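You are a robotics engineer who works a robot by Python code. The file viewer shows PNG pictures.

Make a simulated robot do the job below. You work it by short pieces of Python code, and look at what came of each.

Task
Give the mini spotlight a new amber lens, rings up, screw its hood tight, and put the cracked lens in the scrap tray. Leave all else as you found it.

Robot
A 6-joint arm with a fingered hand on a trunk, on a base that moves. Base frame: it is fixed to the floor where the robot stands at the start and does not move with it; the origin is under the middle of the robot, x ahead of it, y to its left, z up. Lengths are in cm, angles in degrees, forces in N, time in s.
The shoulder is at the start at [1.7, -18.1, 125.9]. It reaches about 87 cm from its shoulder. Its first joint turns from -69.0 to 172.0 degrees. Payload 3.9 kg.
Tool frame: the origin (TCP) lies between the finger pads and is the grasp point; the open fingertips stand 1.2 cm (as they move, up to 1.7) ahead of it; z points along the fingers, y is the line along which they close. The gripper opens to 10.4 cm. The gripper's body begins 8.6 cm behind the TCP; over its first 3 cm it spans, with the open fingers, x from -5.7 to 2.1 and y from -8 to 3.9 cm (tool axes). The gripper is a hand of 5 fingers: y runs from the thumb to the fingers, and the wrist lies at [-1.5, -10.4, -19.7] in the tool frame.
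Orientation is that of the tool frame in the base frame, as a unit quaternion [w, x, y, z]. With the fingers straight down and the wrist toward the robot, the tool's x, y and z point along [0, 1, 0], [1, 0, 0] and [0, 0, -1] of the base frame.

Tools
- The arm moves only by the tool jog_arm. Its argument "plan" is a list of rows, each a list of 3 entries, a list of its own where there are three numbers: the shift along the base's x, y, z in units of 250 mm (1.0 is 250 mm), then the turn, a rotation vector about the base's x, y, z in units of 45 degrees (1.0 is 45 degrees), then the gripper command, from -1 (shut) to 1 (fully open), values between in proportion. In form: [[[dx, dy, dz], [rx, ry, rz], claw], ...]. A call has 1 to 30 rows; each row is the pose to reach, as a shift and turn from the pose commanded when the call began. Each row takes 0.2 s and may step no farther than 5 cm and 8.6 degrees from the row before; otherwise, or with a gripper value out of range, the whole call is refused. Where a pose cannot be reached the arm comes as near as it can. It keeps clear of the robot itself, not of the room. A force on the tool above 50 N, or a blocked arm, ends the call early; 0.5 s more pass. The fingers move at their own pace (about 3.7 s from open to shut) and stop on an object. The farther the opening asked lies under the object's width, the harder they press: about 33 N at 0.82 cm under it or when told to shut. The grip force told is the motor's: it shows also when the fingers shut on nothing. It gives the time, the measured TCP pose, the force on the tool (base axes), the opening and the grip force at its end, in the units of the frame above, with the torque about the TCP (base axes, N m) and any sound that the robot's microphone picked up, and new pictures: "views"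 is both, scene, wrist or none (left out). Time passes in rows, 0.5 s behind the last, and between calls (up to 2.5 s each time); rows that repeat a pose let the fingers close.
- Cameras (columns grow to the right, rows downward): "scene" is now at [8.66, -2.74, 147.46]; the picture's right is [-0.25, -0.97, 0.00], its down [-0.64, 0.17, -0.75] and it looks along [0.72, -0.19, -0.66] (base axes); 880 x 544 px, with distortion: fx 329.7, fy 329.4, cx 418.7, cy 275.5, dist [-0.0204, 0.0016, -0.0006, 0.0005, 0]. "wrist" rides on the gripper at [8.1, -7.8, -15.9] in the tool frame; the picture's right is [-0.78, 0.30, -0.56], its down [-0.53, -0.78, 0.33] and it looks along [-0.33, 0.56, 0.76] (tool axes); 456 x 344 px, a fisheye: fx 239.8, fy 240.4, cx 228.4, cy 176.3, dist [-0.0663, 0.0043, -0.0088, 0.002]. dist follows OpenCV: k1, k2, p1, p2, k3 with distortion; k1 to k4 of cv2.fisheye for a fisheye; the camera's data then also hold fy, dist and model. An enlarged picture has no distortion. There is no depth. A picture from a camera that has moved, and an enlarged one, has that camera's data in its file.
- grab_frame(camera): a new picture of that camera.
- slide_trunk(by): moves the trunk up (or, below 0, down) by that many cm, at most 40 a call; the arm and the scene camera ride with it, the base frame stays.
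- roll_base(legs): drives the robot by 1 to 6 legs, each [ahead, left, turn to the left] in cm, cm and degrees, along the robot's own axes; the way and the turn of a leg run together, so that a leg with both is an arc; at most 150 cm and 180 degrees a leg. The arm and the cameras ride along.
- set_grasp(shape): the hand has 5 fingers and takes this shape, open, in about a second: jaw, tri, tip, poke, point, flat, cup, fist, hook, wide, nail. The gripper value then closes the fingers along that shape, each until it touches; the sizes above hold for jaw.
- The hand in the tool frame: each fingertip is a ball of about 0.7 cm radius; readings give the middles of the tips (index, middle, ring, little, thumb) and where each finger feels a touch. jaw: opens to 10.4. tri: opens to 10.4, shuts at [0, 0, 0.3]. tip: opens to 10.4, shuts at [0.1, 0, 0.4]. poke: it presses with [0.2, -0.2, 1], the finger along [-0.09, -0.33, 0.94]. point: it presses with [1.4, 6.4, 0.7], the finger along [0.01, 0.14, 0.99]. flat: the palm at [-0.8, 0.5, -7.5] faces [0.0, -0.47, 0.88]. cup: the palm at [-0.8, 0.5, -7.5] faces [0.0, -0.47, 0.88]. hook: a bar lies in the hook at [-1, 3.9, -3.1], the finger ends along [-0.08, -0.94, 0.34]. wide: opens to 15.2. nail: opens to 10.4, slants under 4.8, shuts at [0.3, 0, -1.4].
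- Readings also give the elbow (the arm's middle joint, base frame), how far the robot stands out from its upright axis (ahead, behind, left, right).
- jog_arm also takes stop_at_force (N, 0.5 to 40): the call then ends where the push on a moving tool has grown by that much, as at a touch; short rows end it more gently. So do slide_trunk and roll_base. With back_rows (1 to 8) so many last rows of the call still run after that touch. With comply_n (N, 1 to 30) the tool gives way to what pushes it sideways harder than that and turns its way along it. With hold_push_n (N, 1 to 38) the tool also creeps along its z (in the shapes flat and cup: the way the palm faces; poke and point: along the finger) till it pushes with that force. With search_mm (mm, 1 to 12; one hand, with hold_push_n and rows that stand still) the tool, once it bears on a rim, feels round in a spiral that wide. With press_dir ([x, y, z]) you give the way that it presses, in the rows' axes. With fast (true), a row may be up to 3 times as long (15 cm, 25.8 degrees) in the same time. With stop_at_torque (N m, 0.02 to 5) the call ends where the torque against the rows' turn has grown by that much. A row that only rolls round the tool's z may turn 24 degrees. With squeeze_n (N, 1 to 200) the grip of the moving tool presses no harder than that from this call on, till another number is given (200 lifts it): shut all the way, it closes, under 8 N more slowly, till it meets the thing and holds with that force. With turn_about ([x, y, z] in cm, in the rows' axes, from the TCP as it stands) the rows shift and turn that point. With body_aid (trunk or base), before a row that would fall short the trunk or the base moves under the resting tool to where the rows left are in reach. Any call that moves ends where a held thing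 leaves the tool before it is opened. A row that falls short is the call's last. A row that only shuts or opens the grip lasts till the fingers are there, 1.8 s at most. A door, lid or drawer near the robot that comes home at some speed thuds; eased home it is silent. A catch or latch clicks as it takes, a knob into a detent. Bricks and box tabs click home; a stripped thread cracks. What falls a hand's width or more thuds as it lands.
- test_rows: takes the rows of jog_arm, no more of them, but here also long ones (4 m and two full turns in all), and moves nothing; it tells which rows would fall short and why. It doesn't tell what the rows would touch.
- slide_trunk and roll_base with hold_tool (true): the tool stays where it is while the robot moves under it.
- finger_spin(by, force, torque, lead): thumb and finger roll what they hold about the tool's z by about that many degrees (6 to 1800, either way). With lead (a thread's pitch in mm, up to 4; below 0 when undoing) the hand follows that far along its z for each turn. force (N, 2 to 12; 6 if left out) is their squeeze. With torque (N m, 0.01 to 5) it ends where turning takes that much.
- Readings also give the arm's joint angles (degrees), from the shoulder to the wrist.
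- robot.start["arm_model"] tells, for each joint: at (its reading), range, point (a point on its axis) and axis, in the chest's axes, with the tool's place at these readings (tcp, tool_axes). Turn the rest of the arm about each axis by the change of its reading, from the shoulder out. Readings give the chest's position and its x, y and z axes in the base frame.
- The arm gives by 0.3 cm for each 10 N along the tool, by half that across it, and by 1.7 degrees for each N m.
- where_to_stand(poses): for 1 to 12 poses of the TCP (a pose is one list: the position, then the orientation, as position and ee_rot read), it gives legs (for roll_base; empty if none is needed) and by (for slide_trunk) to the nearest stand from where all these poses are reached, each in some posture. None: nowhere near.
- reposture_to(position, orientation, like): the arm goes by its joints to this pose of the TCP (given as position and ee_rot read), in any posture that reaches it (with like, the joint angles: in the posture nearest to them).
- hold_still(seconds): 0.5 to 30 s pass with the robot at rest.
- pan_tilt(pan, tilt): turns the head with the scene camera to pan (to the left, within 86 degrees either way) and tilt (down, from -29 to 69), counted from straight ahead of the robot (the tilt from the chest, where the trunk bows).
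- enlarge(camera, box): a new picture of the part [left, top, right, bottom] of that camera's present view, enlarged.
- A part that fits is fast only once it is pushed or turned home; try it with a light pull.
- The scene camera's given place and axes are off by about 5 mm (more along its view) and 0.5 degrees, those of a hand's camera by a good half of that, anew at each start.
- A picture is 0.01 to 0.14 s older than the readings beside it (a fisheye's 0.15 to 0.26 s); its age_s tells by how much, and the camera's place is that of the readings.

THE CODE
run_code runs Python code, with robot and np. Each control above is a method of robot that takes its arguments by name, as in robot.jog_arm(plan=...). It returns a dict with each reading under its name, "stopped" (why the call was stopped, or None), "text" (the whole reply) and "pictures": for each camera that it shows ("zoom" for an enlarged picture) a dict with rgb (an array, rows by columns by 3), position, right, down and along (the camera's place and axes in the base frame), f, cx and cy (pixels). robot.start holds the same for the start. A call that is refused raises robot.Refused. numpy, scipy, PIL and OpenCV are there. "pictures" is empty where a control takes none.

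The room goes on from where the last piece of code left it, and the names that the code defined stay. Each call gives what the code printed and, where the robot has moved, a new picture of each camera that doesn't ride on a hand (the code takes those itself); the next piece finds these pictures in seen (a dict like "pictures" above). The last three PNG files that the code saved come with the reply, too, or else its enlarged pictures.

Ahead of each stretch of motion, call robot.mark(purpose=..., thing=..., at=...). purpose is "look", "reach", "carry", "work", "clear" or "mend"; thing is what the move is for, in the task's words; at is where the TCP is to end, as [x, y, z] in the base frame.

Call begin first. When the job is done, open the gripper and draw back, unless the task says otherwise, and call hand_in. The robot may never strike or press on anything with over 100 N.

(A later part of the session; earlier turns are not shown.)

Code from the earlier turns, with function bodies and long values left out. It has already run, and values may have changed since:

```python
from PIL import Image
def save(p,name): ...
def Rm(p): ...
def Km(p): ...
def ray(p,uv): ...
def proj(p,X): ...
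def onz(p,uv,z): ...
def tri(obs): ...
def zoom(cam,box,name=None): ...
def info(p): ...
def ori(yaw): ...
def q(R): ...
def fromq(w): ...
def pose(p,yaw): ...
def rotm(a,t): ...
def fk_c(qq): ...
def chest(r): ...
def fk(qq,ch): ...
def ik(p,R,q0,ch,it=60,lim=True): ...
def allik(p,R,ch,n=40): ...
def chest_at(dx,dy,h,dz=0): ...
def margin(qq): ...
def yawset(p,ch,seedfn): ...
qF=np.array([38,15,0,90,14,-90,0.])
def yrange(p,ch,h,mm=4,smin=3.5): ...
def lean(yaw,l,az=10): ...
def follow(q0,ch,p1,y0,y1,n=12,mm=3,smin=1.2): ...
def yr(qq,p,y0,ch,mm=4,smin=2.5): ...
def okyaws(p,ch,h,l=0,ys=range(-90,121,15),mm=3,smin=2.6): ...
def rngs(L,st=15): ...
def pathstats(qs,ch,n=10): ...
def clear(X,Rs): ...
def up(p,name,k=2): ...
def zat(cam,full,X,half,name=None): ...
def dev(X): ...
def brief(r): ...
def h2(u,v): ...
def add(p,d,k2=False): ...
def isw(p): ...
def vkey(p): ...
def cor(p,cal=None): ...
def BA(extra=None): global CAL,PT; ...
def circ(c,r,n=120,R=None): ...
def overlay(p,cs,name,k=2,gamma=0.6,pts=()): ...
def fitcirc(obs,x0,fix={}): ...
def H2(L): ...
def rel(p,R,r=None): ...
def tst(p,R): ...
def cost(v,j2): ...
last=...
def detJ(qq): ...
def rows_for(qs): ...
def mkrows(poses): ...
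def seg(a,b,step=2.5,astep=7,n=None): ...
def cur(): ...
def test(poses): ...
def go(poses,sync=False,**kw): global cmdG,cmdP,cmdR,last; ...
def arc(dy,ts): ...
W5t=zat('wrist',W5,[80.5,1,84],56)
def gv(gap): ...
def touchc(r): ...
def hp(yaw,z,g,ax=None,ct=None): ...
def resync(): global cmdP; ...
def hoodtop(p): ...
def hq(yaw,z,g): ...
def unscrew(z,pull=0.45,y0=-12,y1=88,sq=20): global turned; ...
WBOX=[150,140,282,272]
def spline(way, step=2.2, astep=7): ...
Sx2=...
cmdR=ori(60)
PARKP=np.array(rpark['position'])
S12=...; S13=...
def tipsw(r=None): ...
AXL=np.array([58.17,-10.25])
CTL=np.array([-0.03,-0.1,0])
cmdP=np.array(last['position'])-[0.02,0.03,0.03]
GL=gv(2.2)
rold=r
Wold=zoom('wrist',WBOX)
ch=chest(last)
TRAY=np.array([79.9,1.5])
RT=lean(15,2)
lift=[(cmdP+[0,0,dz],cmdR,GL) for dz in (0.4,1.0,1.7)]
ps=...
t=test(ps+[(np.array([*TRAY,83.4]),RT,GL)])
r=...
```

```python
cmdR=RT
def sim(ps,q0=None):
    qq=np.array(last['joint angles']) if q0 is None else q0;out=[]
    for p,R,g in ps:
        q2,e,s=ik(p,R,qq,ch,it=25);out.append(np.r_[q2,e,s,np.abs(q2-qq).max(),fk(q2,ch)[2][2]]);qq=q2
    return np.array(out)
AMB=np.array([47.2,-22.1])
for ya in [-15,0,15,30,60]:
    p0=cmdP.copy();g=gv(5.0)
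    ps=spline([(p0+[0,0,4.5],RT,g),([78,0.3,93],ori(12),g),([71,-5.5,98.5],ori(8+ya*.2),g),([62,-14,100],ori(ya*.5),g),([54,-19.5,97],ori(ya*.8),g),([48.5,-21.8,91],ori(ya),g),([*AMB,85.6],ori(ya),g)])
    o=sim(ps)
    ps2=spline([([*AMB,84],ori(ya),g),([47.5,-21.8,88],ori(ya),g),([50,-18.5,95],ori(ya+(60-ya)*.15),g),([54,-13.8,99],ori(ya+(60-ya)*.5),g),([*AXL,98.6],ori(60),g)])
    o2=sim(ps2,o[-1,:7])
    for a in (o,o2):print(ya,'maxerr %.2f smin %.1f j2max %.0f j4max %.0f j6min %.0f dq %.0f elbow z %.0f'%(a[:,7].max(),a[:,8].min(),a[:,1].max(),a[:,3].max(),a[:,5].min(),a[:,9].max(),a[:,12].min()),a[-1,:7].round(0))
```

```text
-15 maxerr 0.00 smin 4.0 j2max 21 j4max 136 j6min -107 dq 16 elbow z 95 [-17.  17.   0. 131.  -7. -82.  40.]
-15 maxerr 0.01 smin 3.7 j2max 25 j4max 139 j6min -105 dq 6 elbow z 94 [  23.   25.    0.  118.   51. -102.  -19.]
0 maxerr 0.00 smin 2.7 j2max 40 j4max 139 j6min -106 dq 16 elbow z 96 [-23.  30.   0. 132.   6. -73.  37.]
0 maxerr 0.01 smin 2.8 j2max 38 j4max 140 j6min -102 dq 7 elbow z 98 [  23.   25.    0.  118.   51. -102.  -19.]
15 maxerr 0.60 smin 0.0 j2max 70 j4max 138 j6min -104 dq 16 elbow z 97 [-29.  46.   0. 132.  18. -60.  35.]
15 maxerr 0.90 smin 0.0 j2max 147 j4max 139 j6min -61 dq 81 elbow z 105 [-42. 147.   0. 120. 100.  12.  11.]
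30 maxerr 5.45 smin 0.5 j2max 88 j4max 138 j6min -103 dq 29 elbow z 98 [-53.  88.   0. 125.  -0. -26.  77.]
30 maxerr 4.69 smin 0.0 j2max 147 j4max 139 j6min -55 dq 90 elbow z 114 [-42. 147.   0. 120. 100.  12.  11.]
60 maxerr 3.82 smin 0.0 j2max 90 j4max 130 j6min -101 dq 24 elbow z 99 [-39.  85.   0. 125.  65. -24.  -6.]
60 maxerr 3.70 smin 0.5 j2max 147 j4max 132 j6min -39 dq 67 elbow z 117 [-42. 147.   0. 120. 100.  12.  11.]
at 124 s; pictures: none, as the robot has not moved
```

```python
YA=-18;g=gv(5.0);p0=cmdP.copy()
rel_=[(p0,RT,g),(p0+[0,0,1.0],RT,g),(p0+[0,0,2.6],RT,g),(p0+[0,0,4.6],RT,g)]
ps=spline([rel_[-1],([78,0.3,93],ori(12),g),([71,-5.5,98.5],ori(4),gv(5.4)),([62,-14,100],ori(-8),gv(5.8)),([54.5,-19.5,96.5],ori(-14),gv(5.8)),([48.8,-21.8,90.5],ori(YA),gv(5.8)),([*AMB,85.6],ori(YA),gv(5.8))],step=2.8)
t=test(rel_+ps+[(np.array([*AMB,83.7]),ori(YA),g)]);print(len(ps),t)
if t.startswith('every'):
    robot.mark(purpose='clear',thing='cracked lens',at=(p0+[0,0,4.6]).tolist())
    r=go(rel_)
    if not r['stopped'] and 'touch' not in r:
        robot.mark(purpose='reach',thing='new amber lens',at=[*AMB.tolist(),83.8])
        r=go(ps);print(r['fingertips'])
    Wa=zoom('wrist',WBOX);up(Wa,'a.png')
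    Sx3=robot.grab_frame(camera='scene')['pictures']['scene']
    S15=zat('scene',Sx3,[58.2,-10.3,95.5],24,'b.png');zat('scene',Sx3,[*TRAY,84],36,'c.png')
```

```text
19 every row is in reach
t 126.2 pos [79.87, 1.35, 88.59] rpy [-0.2 -1.8 15.2] F [-0.4, 0.5, -0.4] T [0.0, -0.02, 0.0] gap 5.16 grip 0.1 q [52.7, -4.4, 0.0, 44.7, -6.0, -57.2, 4.7] stopped None
   > joints allow a turn about the tool's z of: [40.0, -30.0]
t 130.5 pos [47.26, -22.31, 85.86] rpy [  0.1   0.2 -18.1] F [0.2, -0.2, 0.9] T [0.0, -0.04, 0.01] gap 5.74 grip 0.0 q [-15.7, 15.0, 0.0, 130.9, -9.5, -84.8, 40.7] stopped None
   > joints allow a turn about the tool's z of: [30.0, -50.0]
[[0.93, 3.62, 0.42], [-0.89, 3.67, 0.4], [-2.46, -0.69, -5.53], [-3.6, -0.8, -6.22], [0.03, -3.76, 0.29]]
at 130 s; pictures: scene, a.png, b.png, c.png
```

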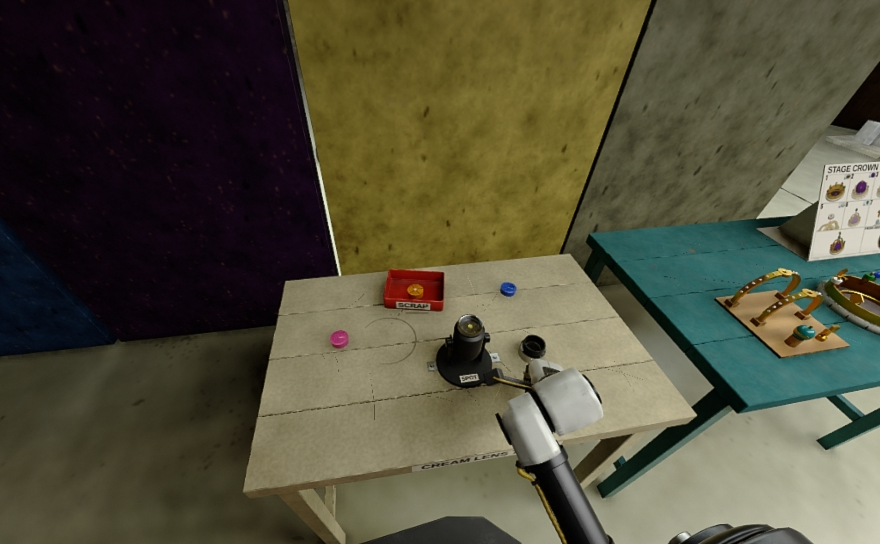

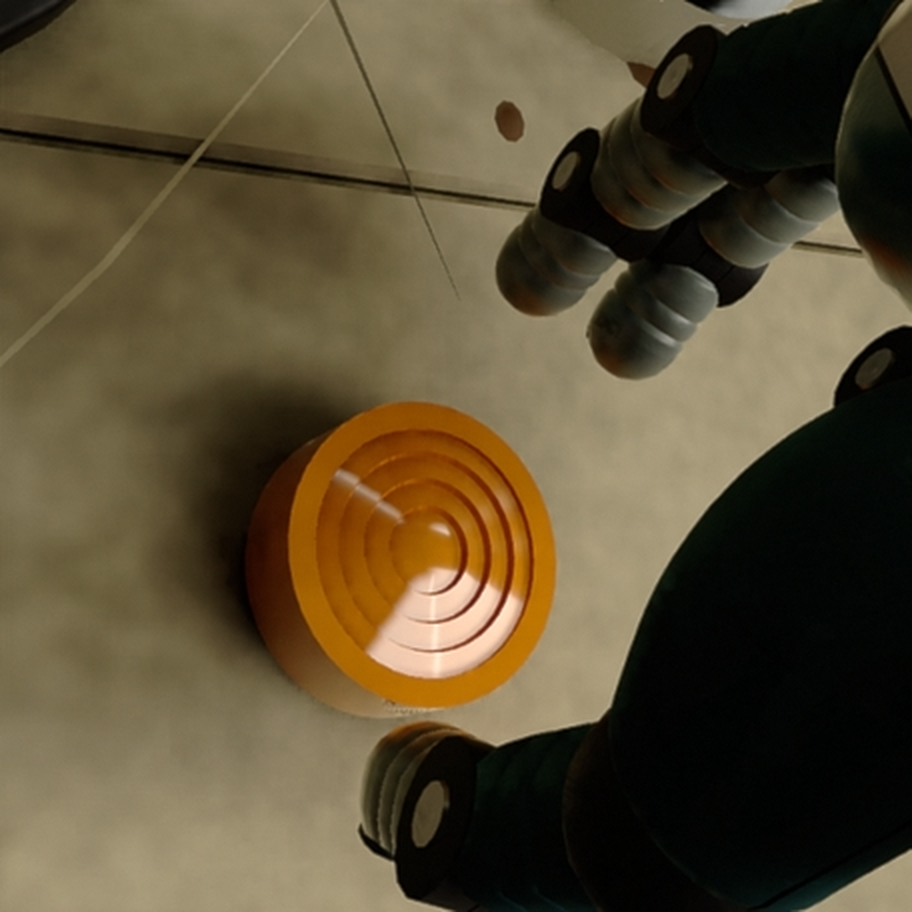

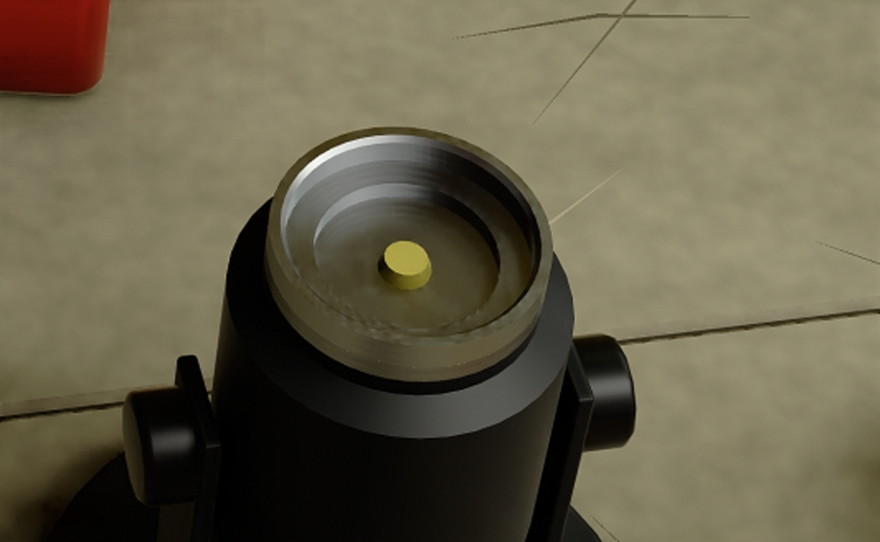

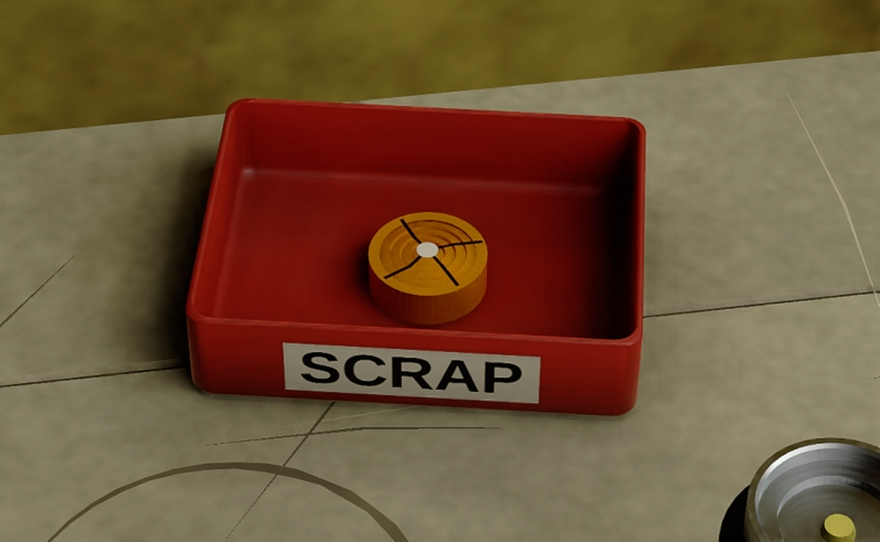

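```python
la=fitcirc([(Wa,H2([(288,540),(556,565),(415,402),(432,708)]))],[47.2,-22.1,83.7,2.2],{3:2.2});print(la)
print(fitcirc([(Wa,H2([(288,540),(556,565),(415,402),(432,708)]))],[47.2,-22.1,83.7,2.2],{2:83.65}))
print(onz(cor(Wa),h2(510,121),PT['st3'][2]),PT['st3'])
seat=fitcirc([(S15,[(267,225),(553,245),(395,126),(422,348)])],[58.2,-10.3,95.9,2.55],{2:95.9});print(seat)
seat=fitcirc([(S15,[(279,222),(541,243),(397,135),(421,337)])],[58.2,-10.3,95.9,2.55],{2:95.9});print(seat)
print(fitcirc([(Wold,H2([(394,490),(677,520),(514,346),(560,680)]))],[58.2,-10.3,97,2.2],{3:2.2}),rold['position'])
```

```text
(array([ 47.4 , -22.  ,  83.43,   2.2 ]), 0.005)
(array([ 47.34, -21.88,  83.65,   2.17]), 0.005)
[ 55.76 -23.71  82.07] [ 55.72 -23.96  82.07]
(array([ 58.24, -10.24,  95.9 ,   2.59]), 0.003)
(array([ 58.25, -10.25,  95.9 ,   2.37]), 0.005)
(array([ 58.09, -10.32,  97.22,   2.2 ]), 0.012) [58.12, -10.32, 96.97]
at 130 s; pictures: none, as the robot has not moved
```

```python
cmdP=np.array(last['position']);AMB2=np.array([47.33,-21.98])
ps=[hp(YA,z,gv(5.8),AMB2,np.array([-0.05,-0.05,0])) for z in (84.8,84.1,83.72)];ps.append((ps[-1][0],ps[-1][1],GL))
r=go(ps,squeeze_n=9);print(r['fingertips'],touchc(r))
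Wn=zoom('wrist',WBOX);up(Wn,'a.png')
```

```text
t 133.4 pos [47.47, -21.91, 83.65] rpy [  0.1   0.2 -18.1] F [-0.7, -0.4, 0.1] T [0.03, 0.02, 0.0] gap 3.64 grip 5.8 q [-16.2, 12.5, 0.0, 127.0, -11.4, -80.2, 40.1] stopped None
   > touch: [[0.75, 1.9, 0.42], [-0.66, 2.11, 0.44], -, -, [-0.03, -2.25, 0.28]]
   > joints allow a turn about the tool's z of: [20.0, -150.0]
[[0.92, 2.38, 0.43], [-0.78, 2.61, 0.38], [-2.51, -0.63, -6.39], [-3.64, -0.67, -6.92], [0.02, -2.77, 0.27]] (array([-0.26, -0.06,  0.38]), np.float64(2.2), array([ 47.33, -22.14,  83.27]))
at 133 s; pictures: scene, a.png
```

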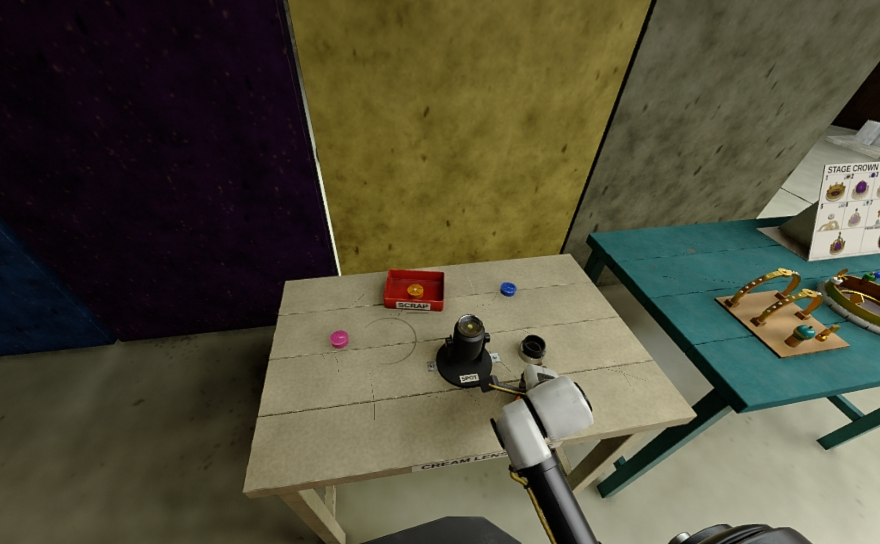

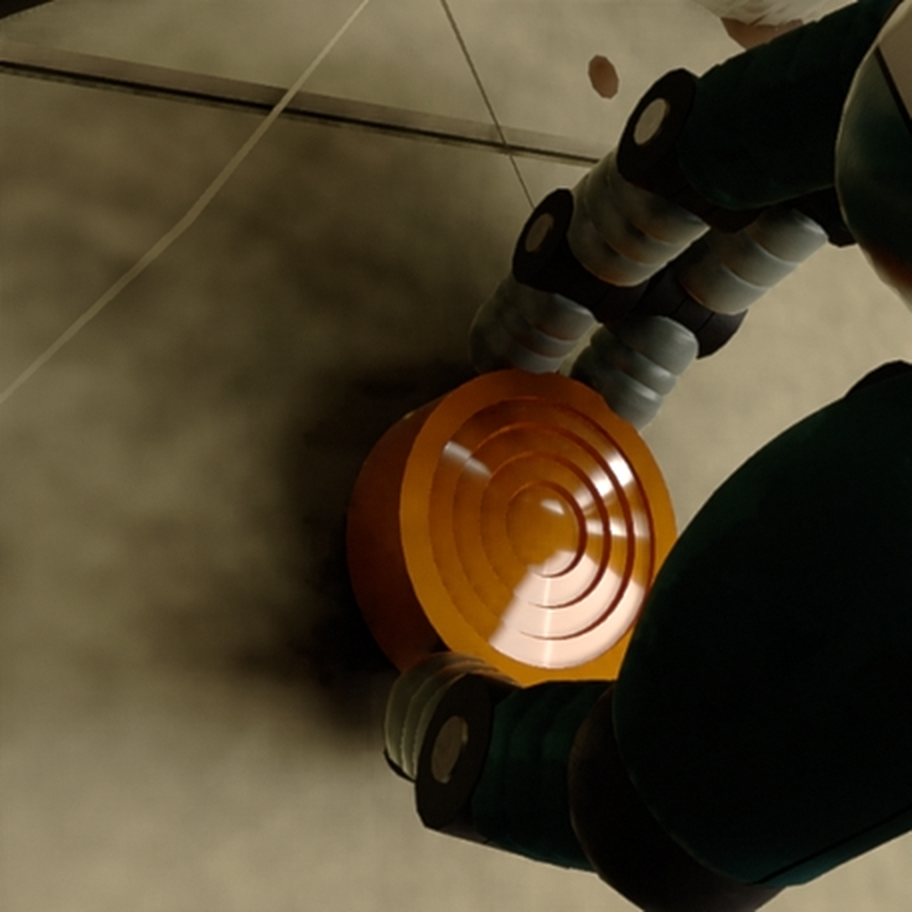

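```python
SEAT=np.array([58.2,-10.26])
robot.mark(purpose='carry',thing='new amber lens',at=[*SEAT.tolist(),97.1])
CTN=np.array([-0.15,-0.15,0])
lift=[(cmdP+[0,0,dz],cmdR,GL) for dz in (0.5,1.6)]
ps=lift+spline([lift[-1],([48.3,-21.5,88.5],ori(YA),GL),([51.3,-19,94.5],ori(-14),GL),([54,-15.8,98.3],ori(-2),GL),([56.5,-12.6,99.2],ori(25),GL),hp(60,98.4,GL,SEAT,CTN)])
o=sim(ps);print(o[:,8].min(),o[:,3].max(),o[:,5].min(),o[:,1].max())
t=test(ps);print(len(ps),t)
if t.startswith('every'):
    r=go(ps);print(r['fingertips'],touchc(r))
    Wn2=zoom('wrist',WBOX);up(Wn2,'a.png')
    S16=zat('scene',Sx2,[58.2,-10.3,96.5],26,'b.png')
```

```text
4.799547066125399 133.93222644782352 -108.07128484719983 24.519784787507632
19 every row is in reach
t 138.3 pos [58.1, -9.99, 98.38] rpy [ 0.1 -0.1 60.1] F [0.1, 0.0, -0.4] T [-0.01, 0.01, -0.02] gap 3.47 grip 6.6 q [23.2, 23.4, 0.0, 118.6, 49.7, -103.0, -19.0] stopped None
   > touch: [[0.74, 1.85, 0.37], [-0.77, 2.03, 0.36], -, -, [-0.1, -2.2, 0.32]]
   > joints allow a turn about the tool's z of: [70.0, -30.0]
[[0.8, 2.43, 0.4], [-0.86, 2.64, 0.46], [-2.54, -0.44, -6.55], [-3.61, -0.49, -7.19], [0.02, -2.77, 0.27]] (array([-0.25, -0.06,  0.35]), np.float64(2.15), array([ 58.29, -10.16,  98.03]))
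at 138 s; pictures: scene, a.png, b.png
```

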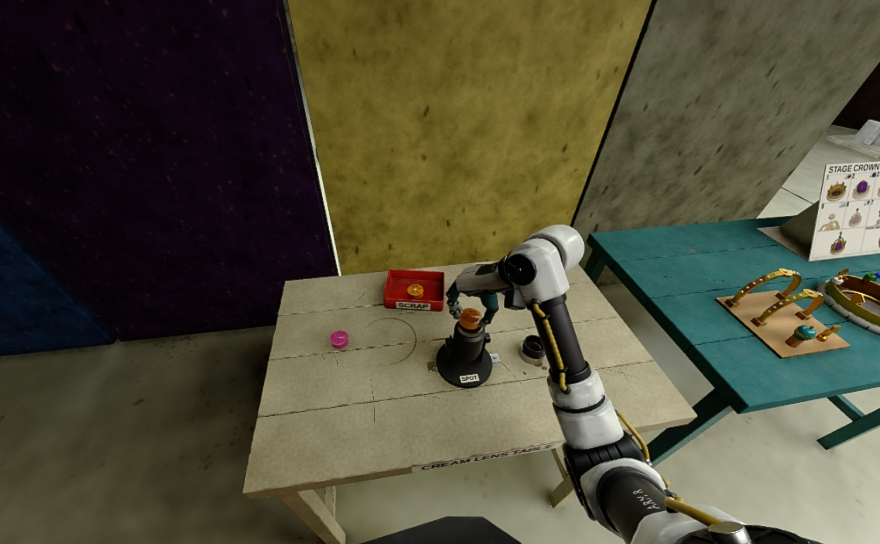

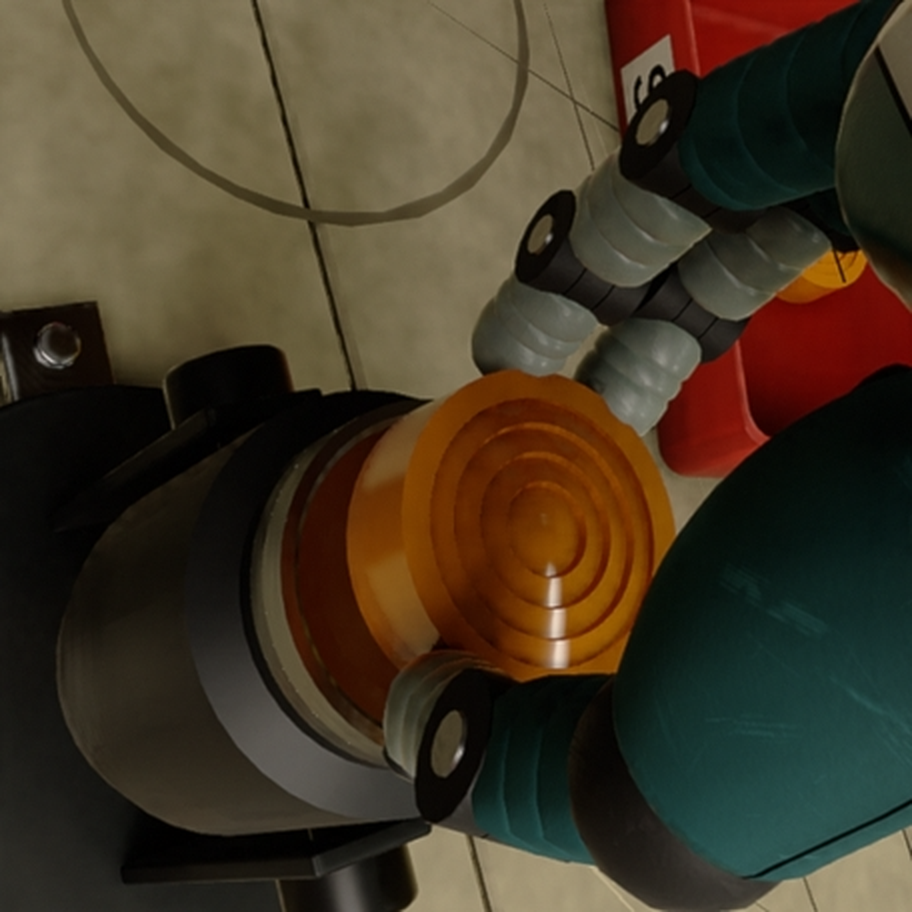

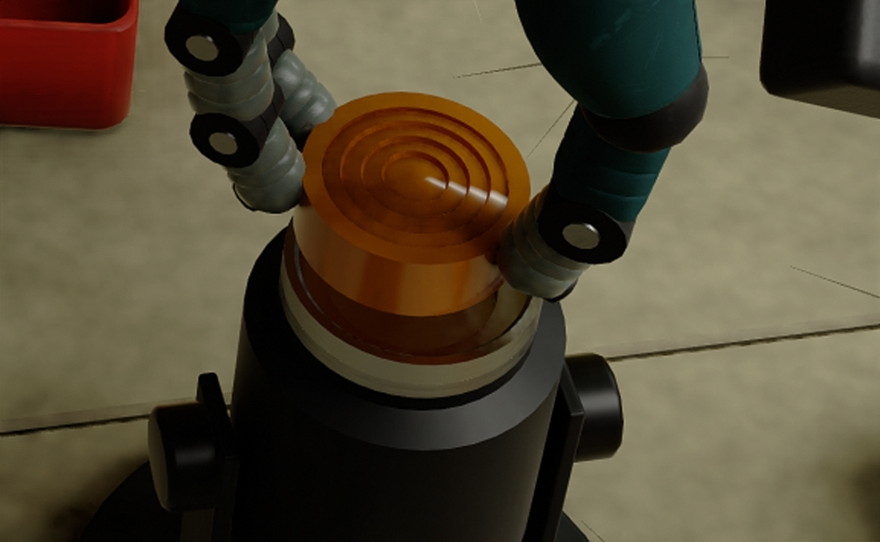

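```python
LW=H2([(402,515),(677,545),(520,370),(440,398),(440,640)]);LS=[(302,170),(530,186),(402,91),(425,264)]
l2=fitcirc([(Wn2,LW),(S16,LS)],[58.2,-10.3,98.3,2.2]);print('lens',l2)
for z in [98.2,98.3,98.4]:
    print(z,fitcirc([(Wn2,LW)],[58.2,-10.3,98.3,2.2],{2:z,3:2.2}),fitcirc([(S16,LS)],[58.2,-10.3,98.3,2.2],{2:z,3:2.2}))
NW=H2([(280,562),(296,652),(335,712),(310,462),(360,417)]);NS=[(415,365),(330,334),(287,272),(500,337)]
print('seat w',fitcirc([(Wn2,NW)],[58.2,-10.3,95.9,2.59],{2:95.9,3:2.59}),'seat s',fitcirc([(S16,NS)],[58.2,-10.3,95.9,2.59],{2:95.9,3:2.59}))
print(onz(cor(Wn2),h2(58,343),PT['boltL'][2]),PT['boltL'])
cs=[(l2[0][:3],2.2),([58.24,-10.25,95.9],2.59),([58.24,-10.25,95.9],2.37),([l2[0][0],l2[0][1],95.9],2.2)]
overlay(Wn2,cs,'a.png',2);overlay(S16,cs,'b.png',2)
```

```text
lens (array([ 58.39, -10.08,  98.16,   2.21]), 0.066)
98.2 (array([ 58.3 , -10.14,  98.2 ,   2.2 ]), 0.035) (array([ 58.43, -10.03,  98.2 ,   2.2 ]), 0.016)
98.3 (array([ 58.24, -10.17,  98.3 ,   2.2 ]), 0.032) (array([ 58.34, -10.01,  98.3 ,   2.2 ]), 0.02)
98.4 (array([ 58.17, -10.19,  98.4 ,   2.2 ]), 0.033) (array([58.25, -9.99, 98.4 ,  2.2 ]), 0.025)
seat w (array([ 58.08, -10.36,  95.9 ,   2.59]), 0.006) seat s (array([ 58.33, -10.18,  95.9 ,   2.59]), 0.084)
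[56.71 -2.95 82.59] [56.87 -2.92 82.59]
at 138 s; pictures: a.png, b.png
```

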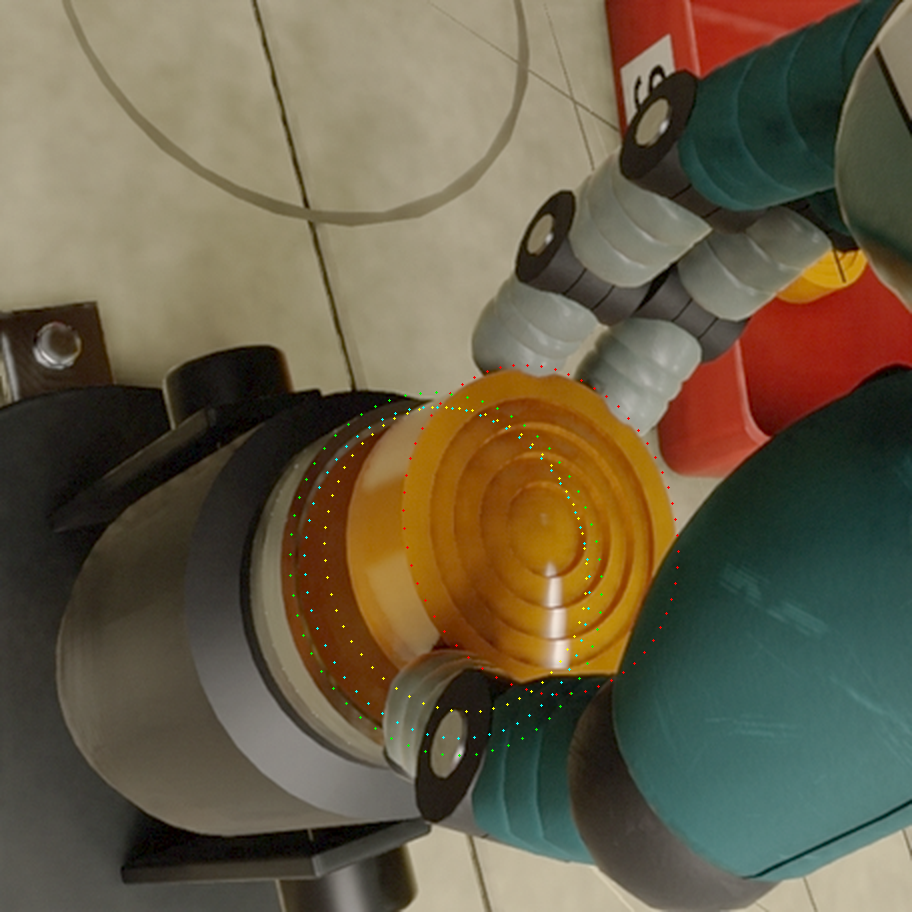

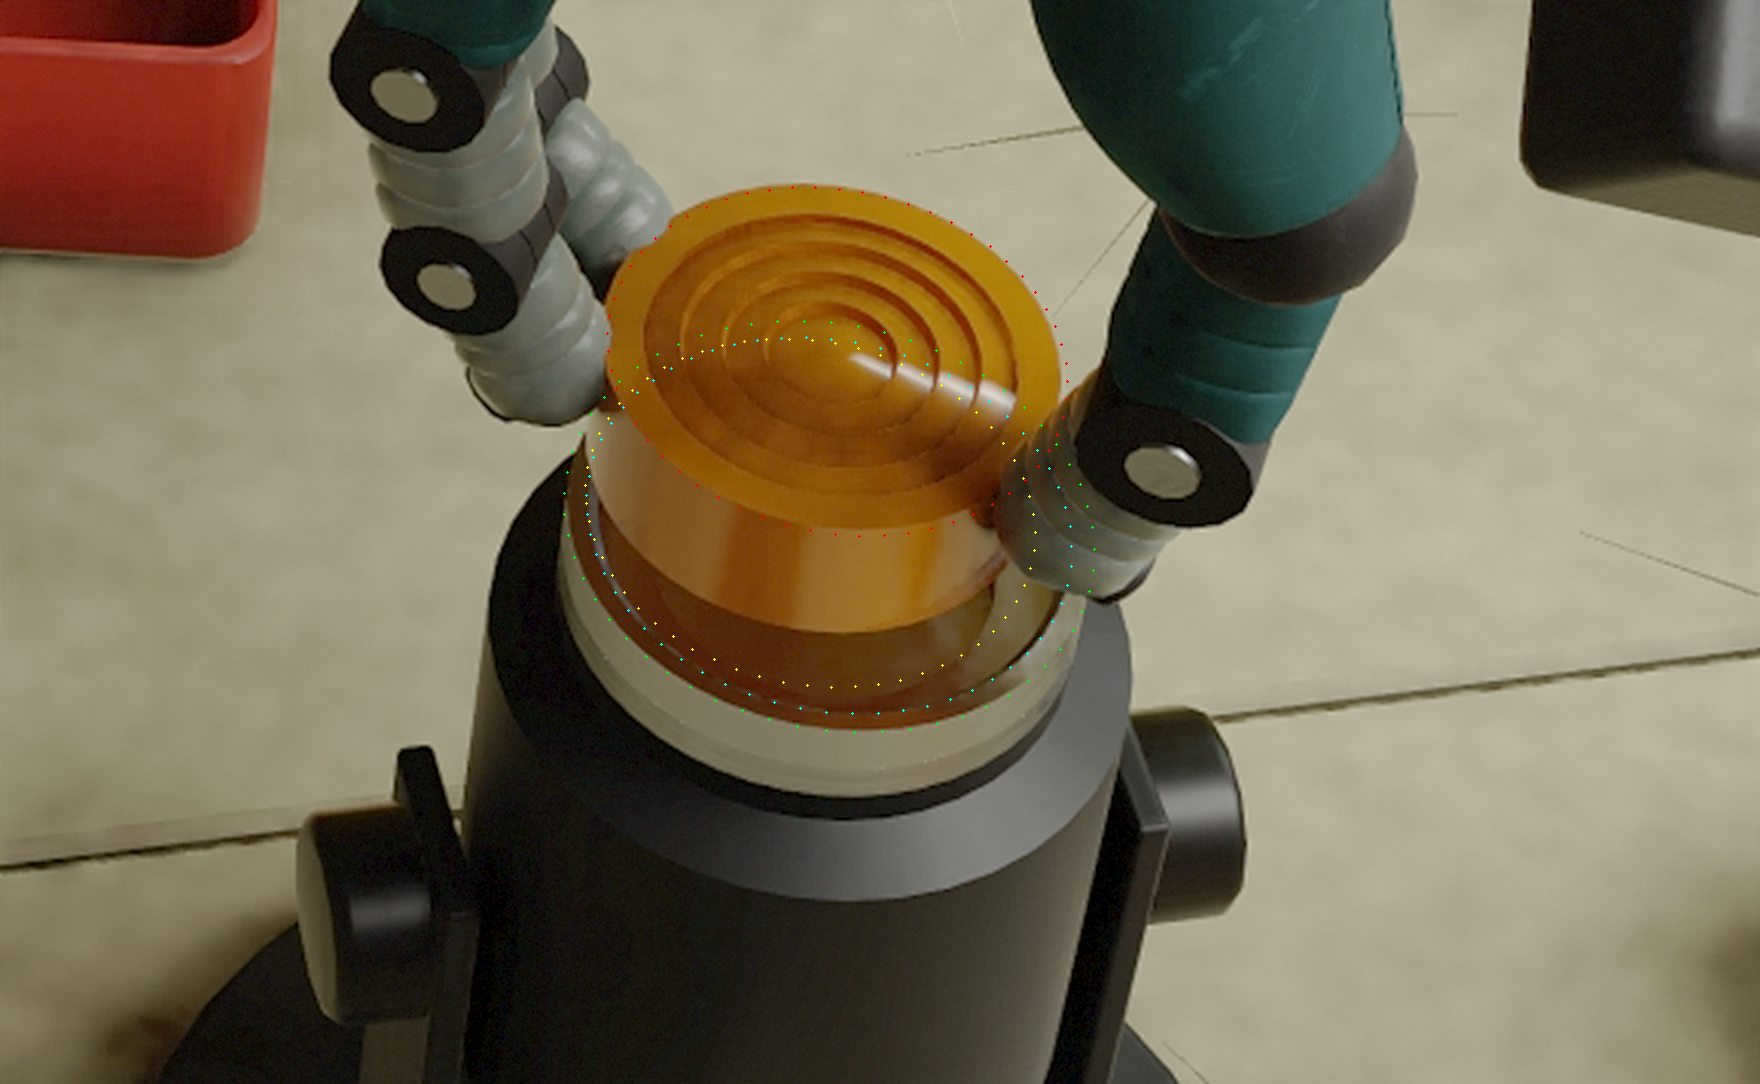

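```python
p0=cmdP+[-0.13,-0.18,0]
ps=[(p0+[0,0,-d],cmdR,GL) for d in (0.3,0.55,0.8,1.0,1.2,1.35,1.5,1.65,1.8)]
r=go(ps,stop_at_force=3.5);print(r['fingertips'],touchc(r))
Wn3=zoom('wrist',WBOX);S17=zat('scene',Sx2,[58.2,-10.3,96.5],26)
cs=[([58.2,-10.25,97.0],2.2),([58.24,-10.25,95.9],2.59)]
overlay(Wn3,cs,'a.png',2);overlay(S17,cs,'b.png',2)
```

```text
t 140.1 pos [57.85, -10.22, 97.28] rpy [ 0.1 -0.1 60.1] F [-1.4, -0.6, 0.1] T [0.04, 0.03, 0.03] gap 3.55 grip 8.1 q [21.7, 23.6, 0.0, 118.4, 49.5, -101.4, -19.8] stopped stopped in row 7: the force on the tool changed by as much as was asked; the commanded pose now lies on the row's line, as far along as the tool got
   > touch: [[0.65, 1.93, 0.39], [-0.73, 2.11, 0.52], -, -, [-0.19, -2.38, 0.26]]
   > joints allow a turn about the tool's z of: [70.0, -40.0]
   > stopped in row 7: the force on the tool changed by as much as was asked; the commanded pose now lies on the row's line, as far along as the tool got
[[0.75, 2.29, 0.41], [-0.76, 2.6, 0.41], [-2.54, -0.44, -6.55], [-3.61, -0.49, -7.19], [-0.11, -2.83, 0.34]] (array([-0.32, -0.12,  0.39]), np.float64(2.27), array([ 58.07, -10.48,  96.89]))
at 140 s; pictures: scene, a.png, b.png
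```

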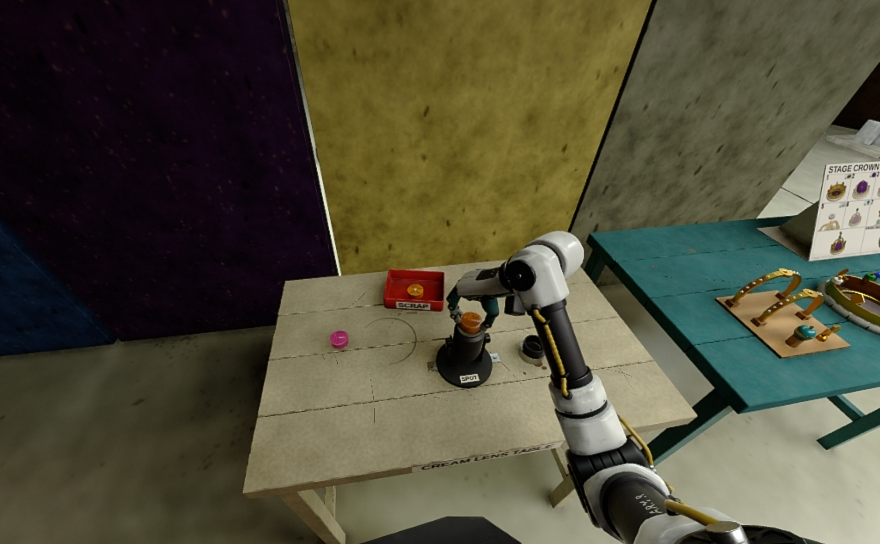

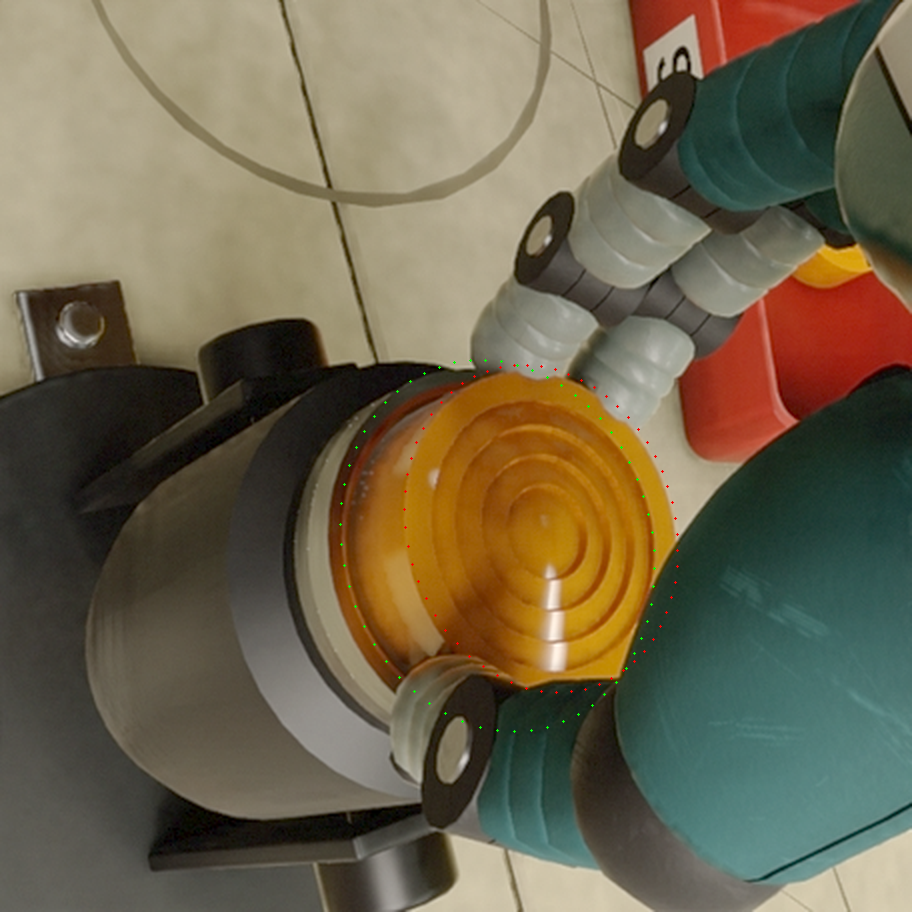

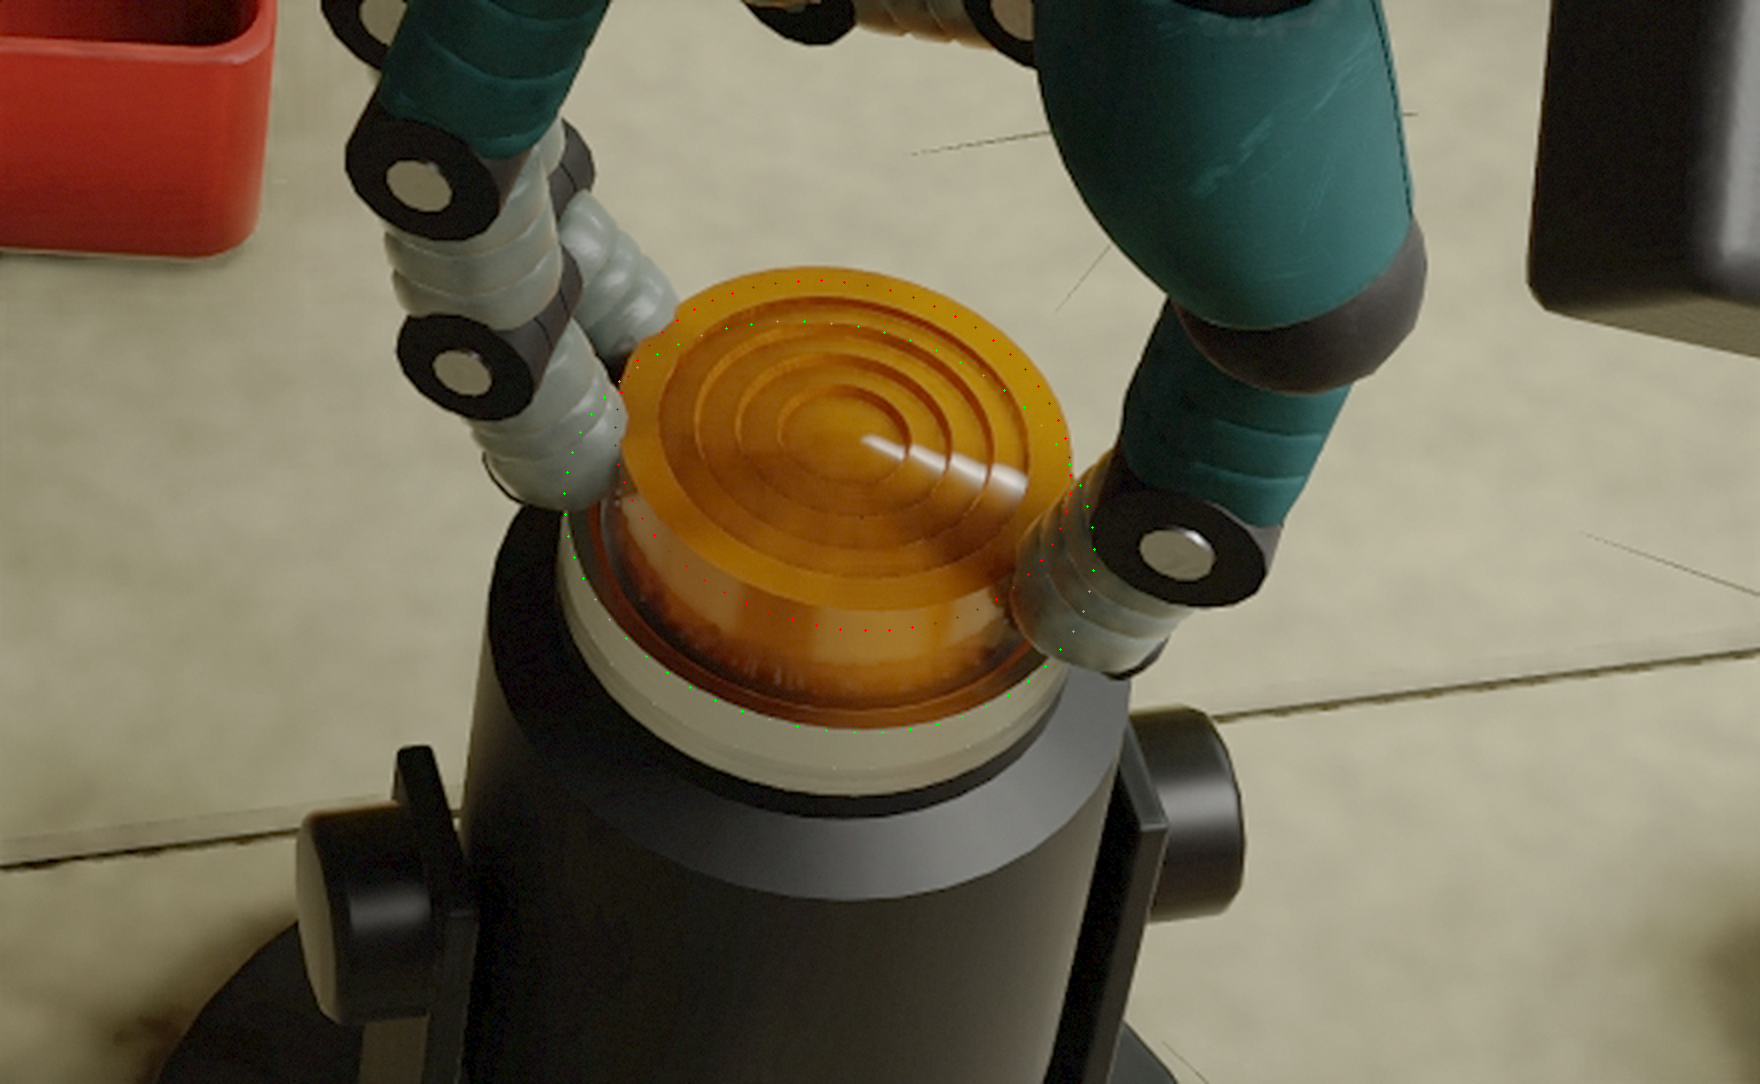

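```python
cmdR=ori(60);p0=cmdP.copy()
robot.mark(purpose='clear',thing='new amber lens',at=(p0+[0,0,2.0]).tolist())
r=go([(p0,cmdR,gv(5.4)),(p0+[0,0,0.8],cmdR,gv(5.8)),(p0+[0,0,2.0],cmdR,gv(6.2))])
Wn4=zoom('wrist',WBOX);S18=zat('scene',Sx2,[58.2,-10.3,96.5],26,'c.png')
overlay(Wn4,cs,'a.png',2)
Image.fromarray(np.hstack([S12['rgb'][100:480,220:620],S18['rgb'][100:480,220:620]])).resize((1600,760),Image.LANCZOS).save('b.png')
```

```text
t 141.7 pos [57.95, -10.17, 99.27] rpy [ 0.1 -0.1 60.1] F [-0.5, 0.3, 0.4] T [-0.01, 0.0, 0.01] gap 6.35 grip 0.0 q [24.0, 24.4, 0.0, 119.3, 51.0, -103.6, -17.7] stopped None
   > joints allow a turn about the tool's z of: [70.0, -30.0]
at 142 s; pictures: scene, c.png, a.png, b.png
```

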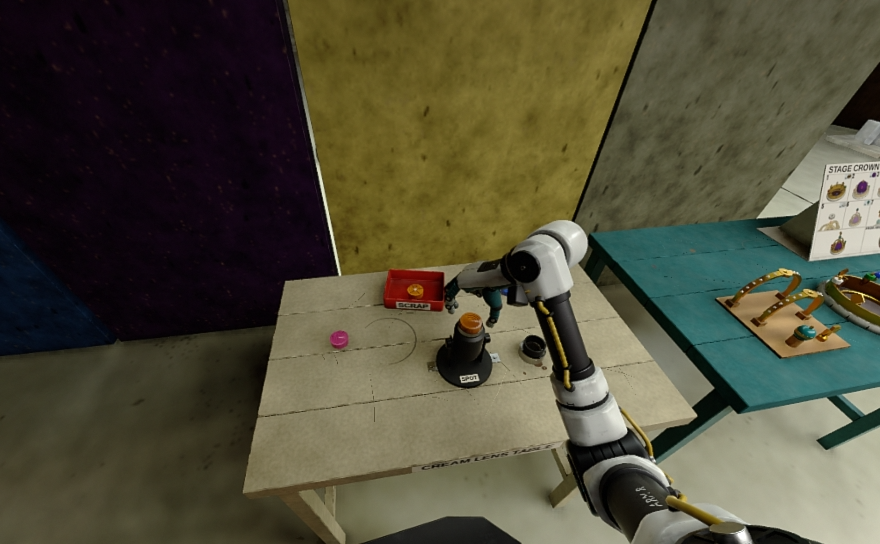

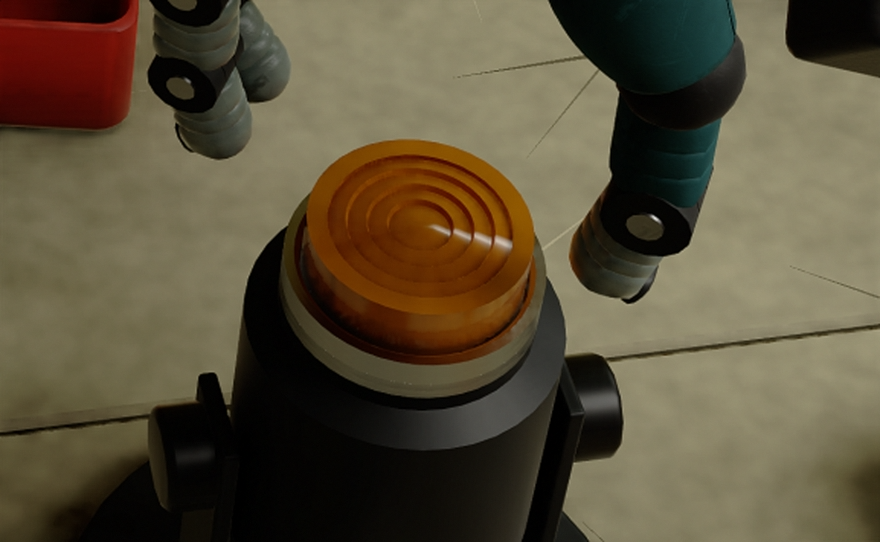

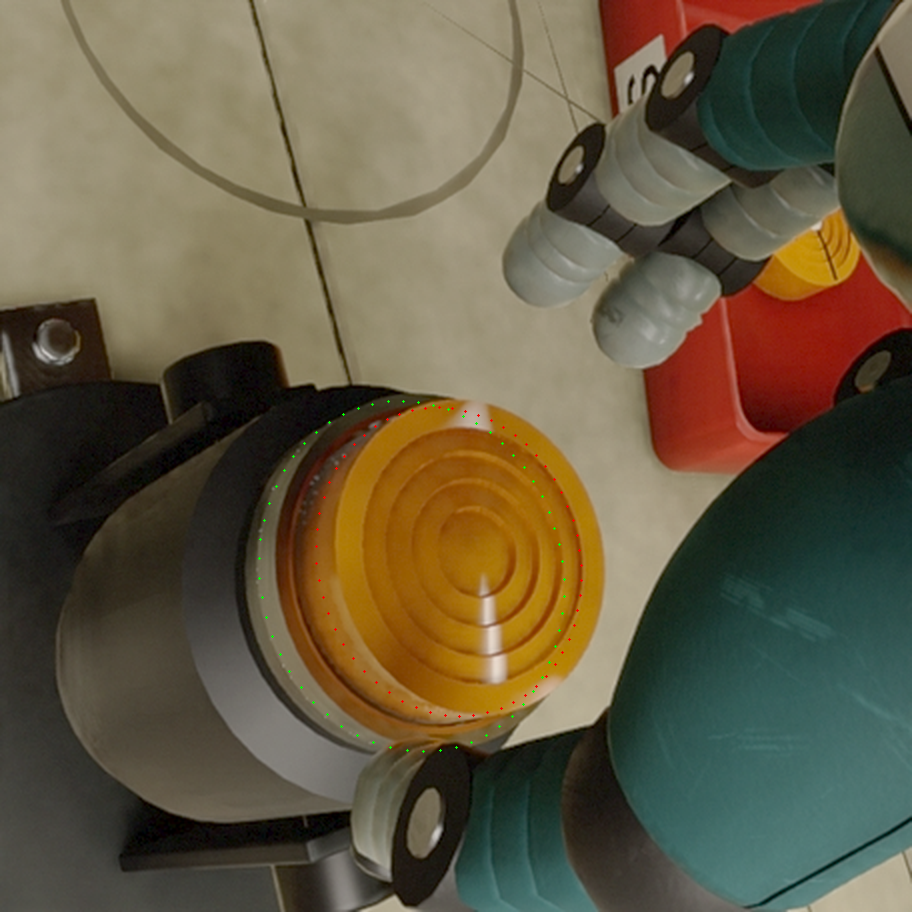

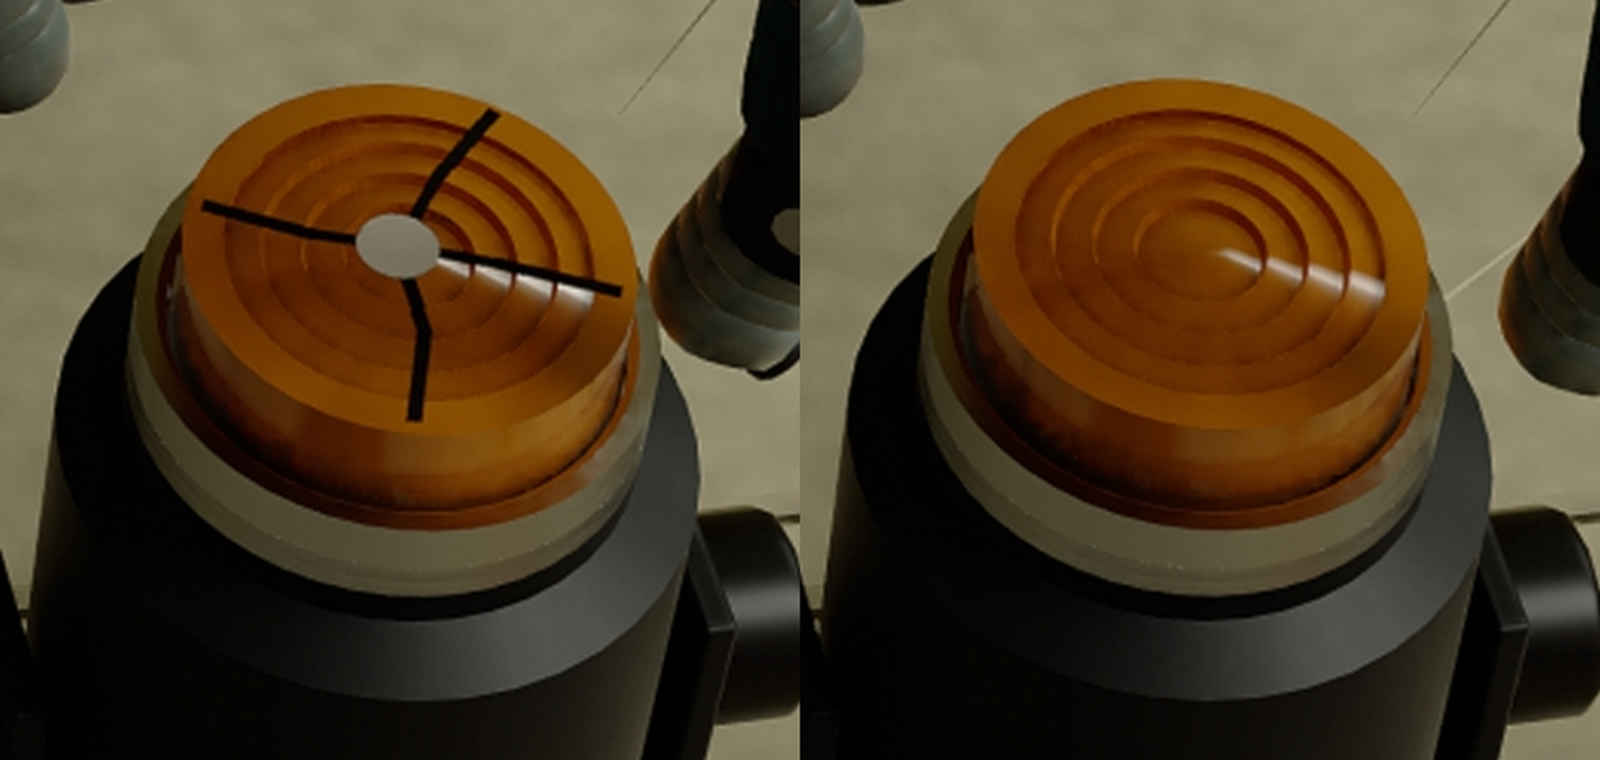

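```python
hc=fitcirc([(S13,[(299,155),(398,72),(468,287),(340,238)])],[61,-26.6,86.2,2.46],{2:86.2,3:2.46});print(hc,PARKP)
cmdP=(np.array(last['position'])+cmdP)/2+[0.05,0,-0.05]
HP_=np.array([60.9,-26.5,83.95])
robot.mark(purpose='reach',thing='hood',at=HP_.tolist())
ps=spline([cur(),([58.7,-14,100],ori(60),gv(6.6)),([60,-21,98.3],ori(60),gv(7.2)),([60.7,-25.5,93],ori(60),gv(7.4)),(HP_+[0,0,4.6],ori(60),gv(7.4))])
o=sim(ps);print(o[:,8].min(),o[:,1].max())
t=test(ps);print(t)
if t.startswith('every'):
    r=go(ps)
    Wh=zoom('wrist',[130,160,262,292]);overlay(Wh,[(hc[0][:3],2.46)],'a.png')
```

```text
(array([ 61.  , -26.54,  86.2 ,   2.46]), 0.022) [ 60.82 -26.47  83.91]
5.2578296175094765 55.45932223844025
every row is in reach
t 144.4 pos [60.97, -26.49, 88.45] rpy [ 0.3 -0.2 60.1] F [0.0, -0.2, -0.3] T [0.0, 0.01, 0.01] gap 7.6 grip 0.1 q [9.9, 50.8, 0.0, 97.8, 74.7, -73.9, -38.5] stopped None
   > joints allow a turn about the tool's z of: [150.0, -50.0]
at 144 s; pictures: scene, a.png
```

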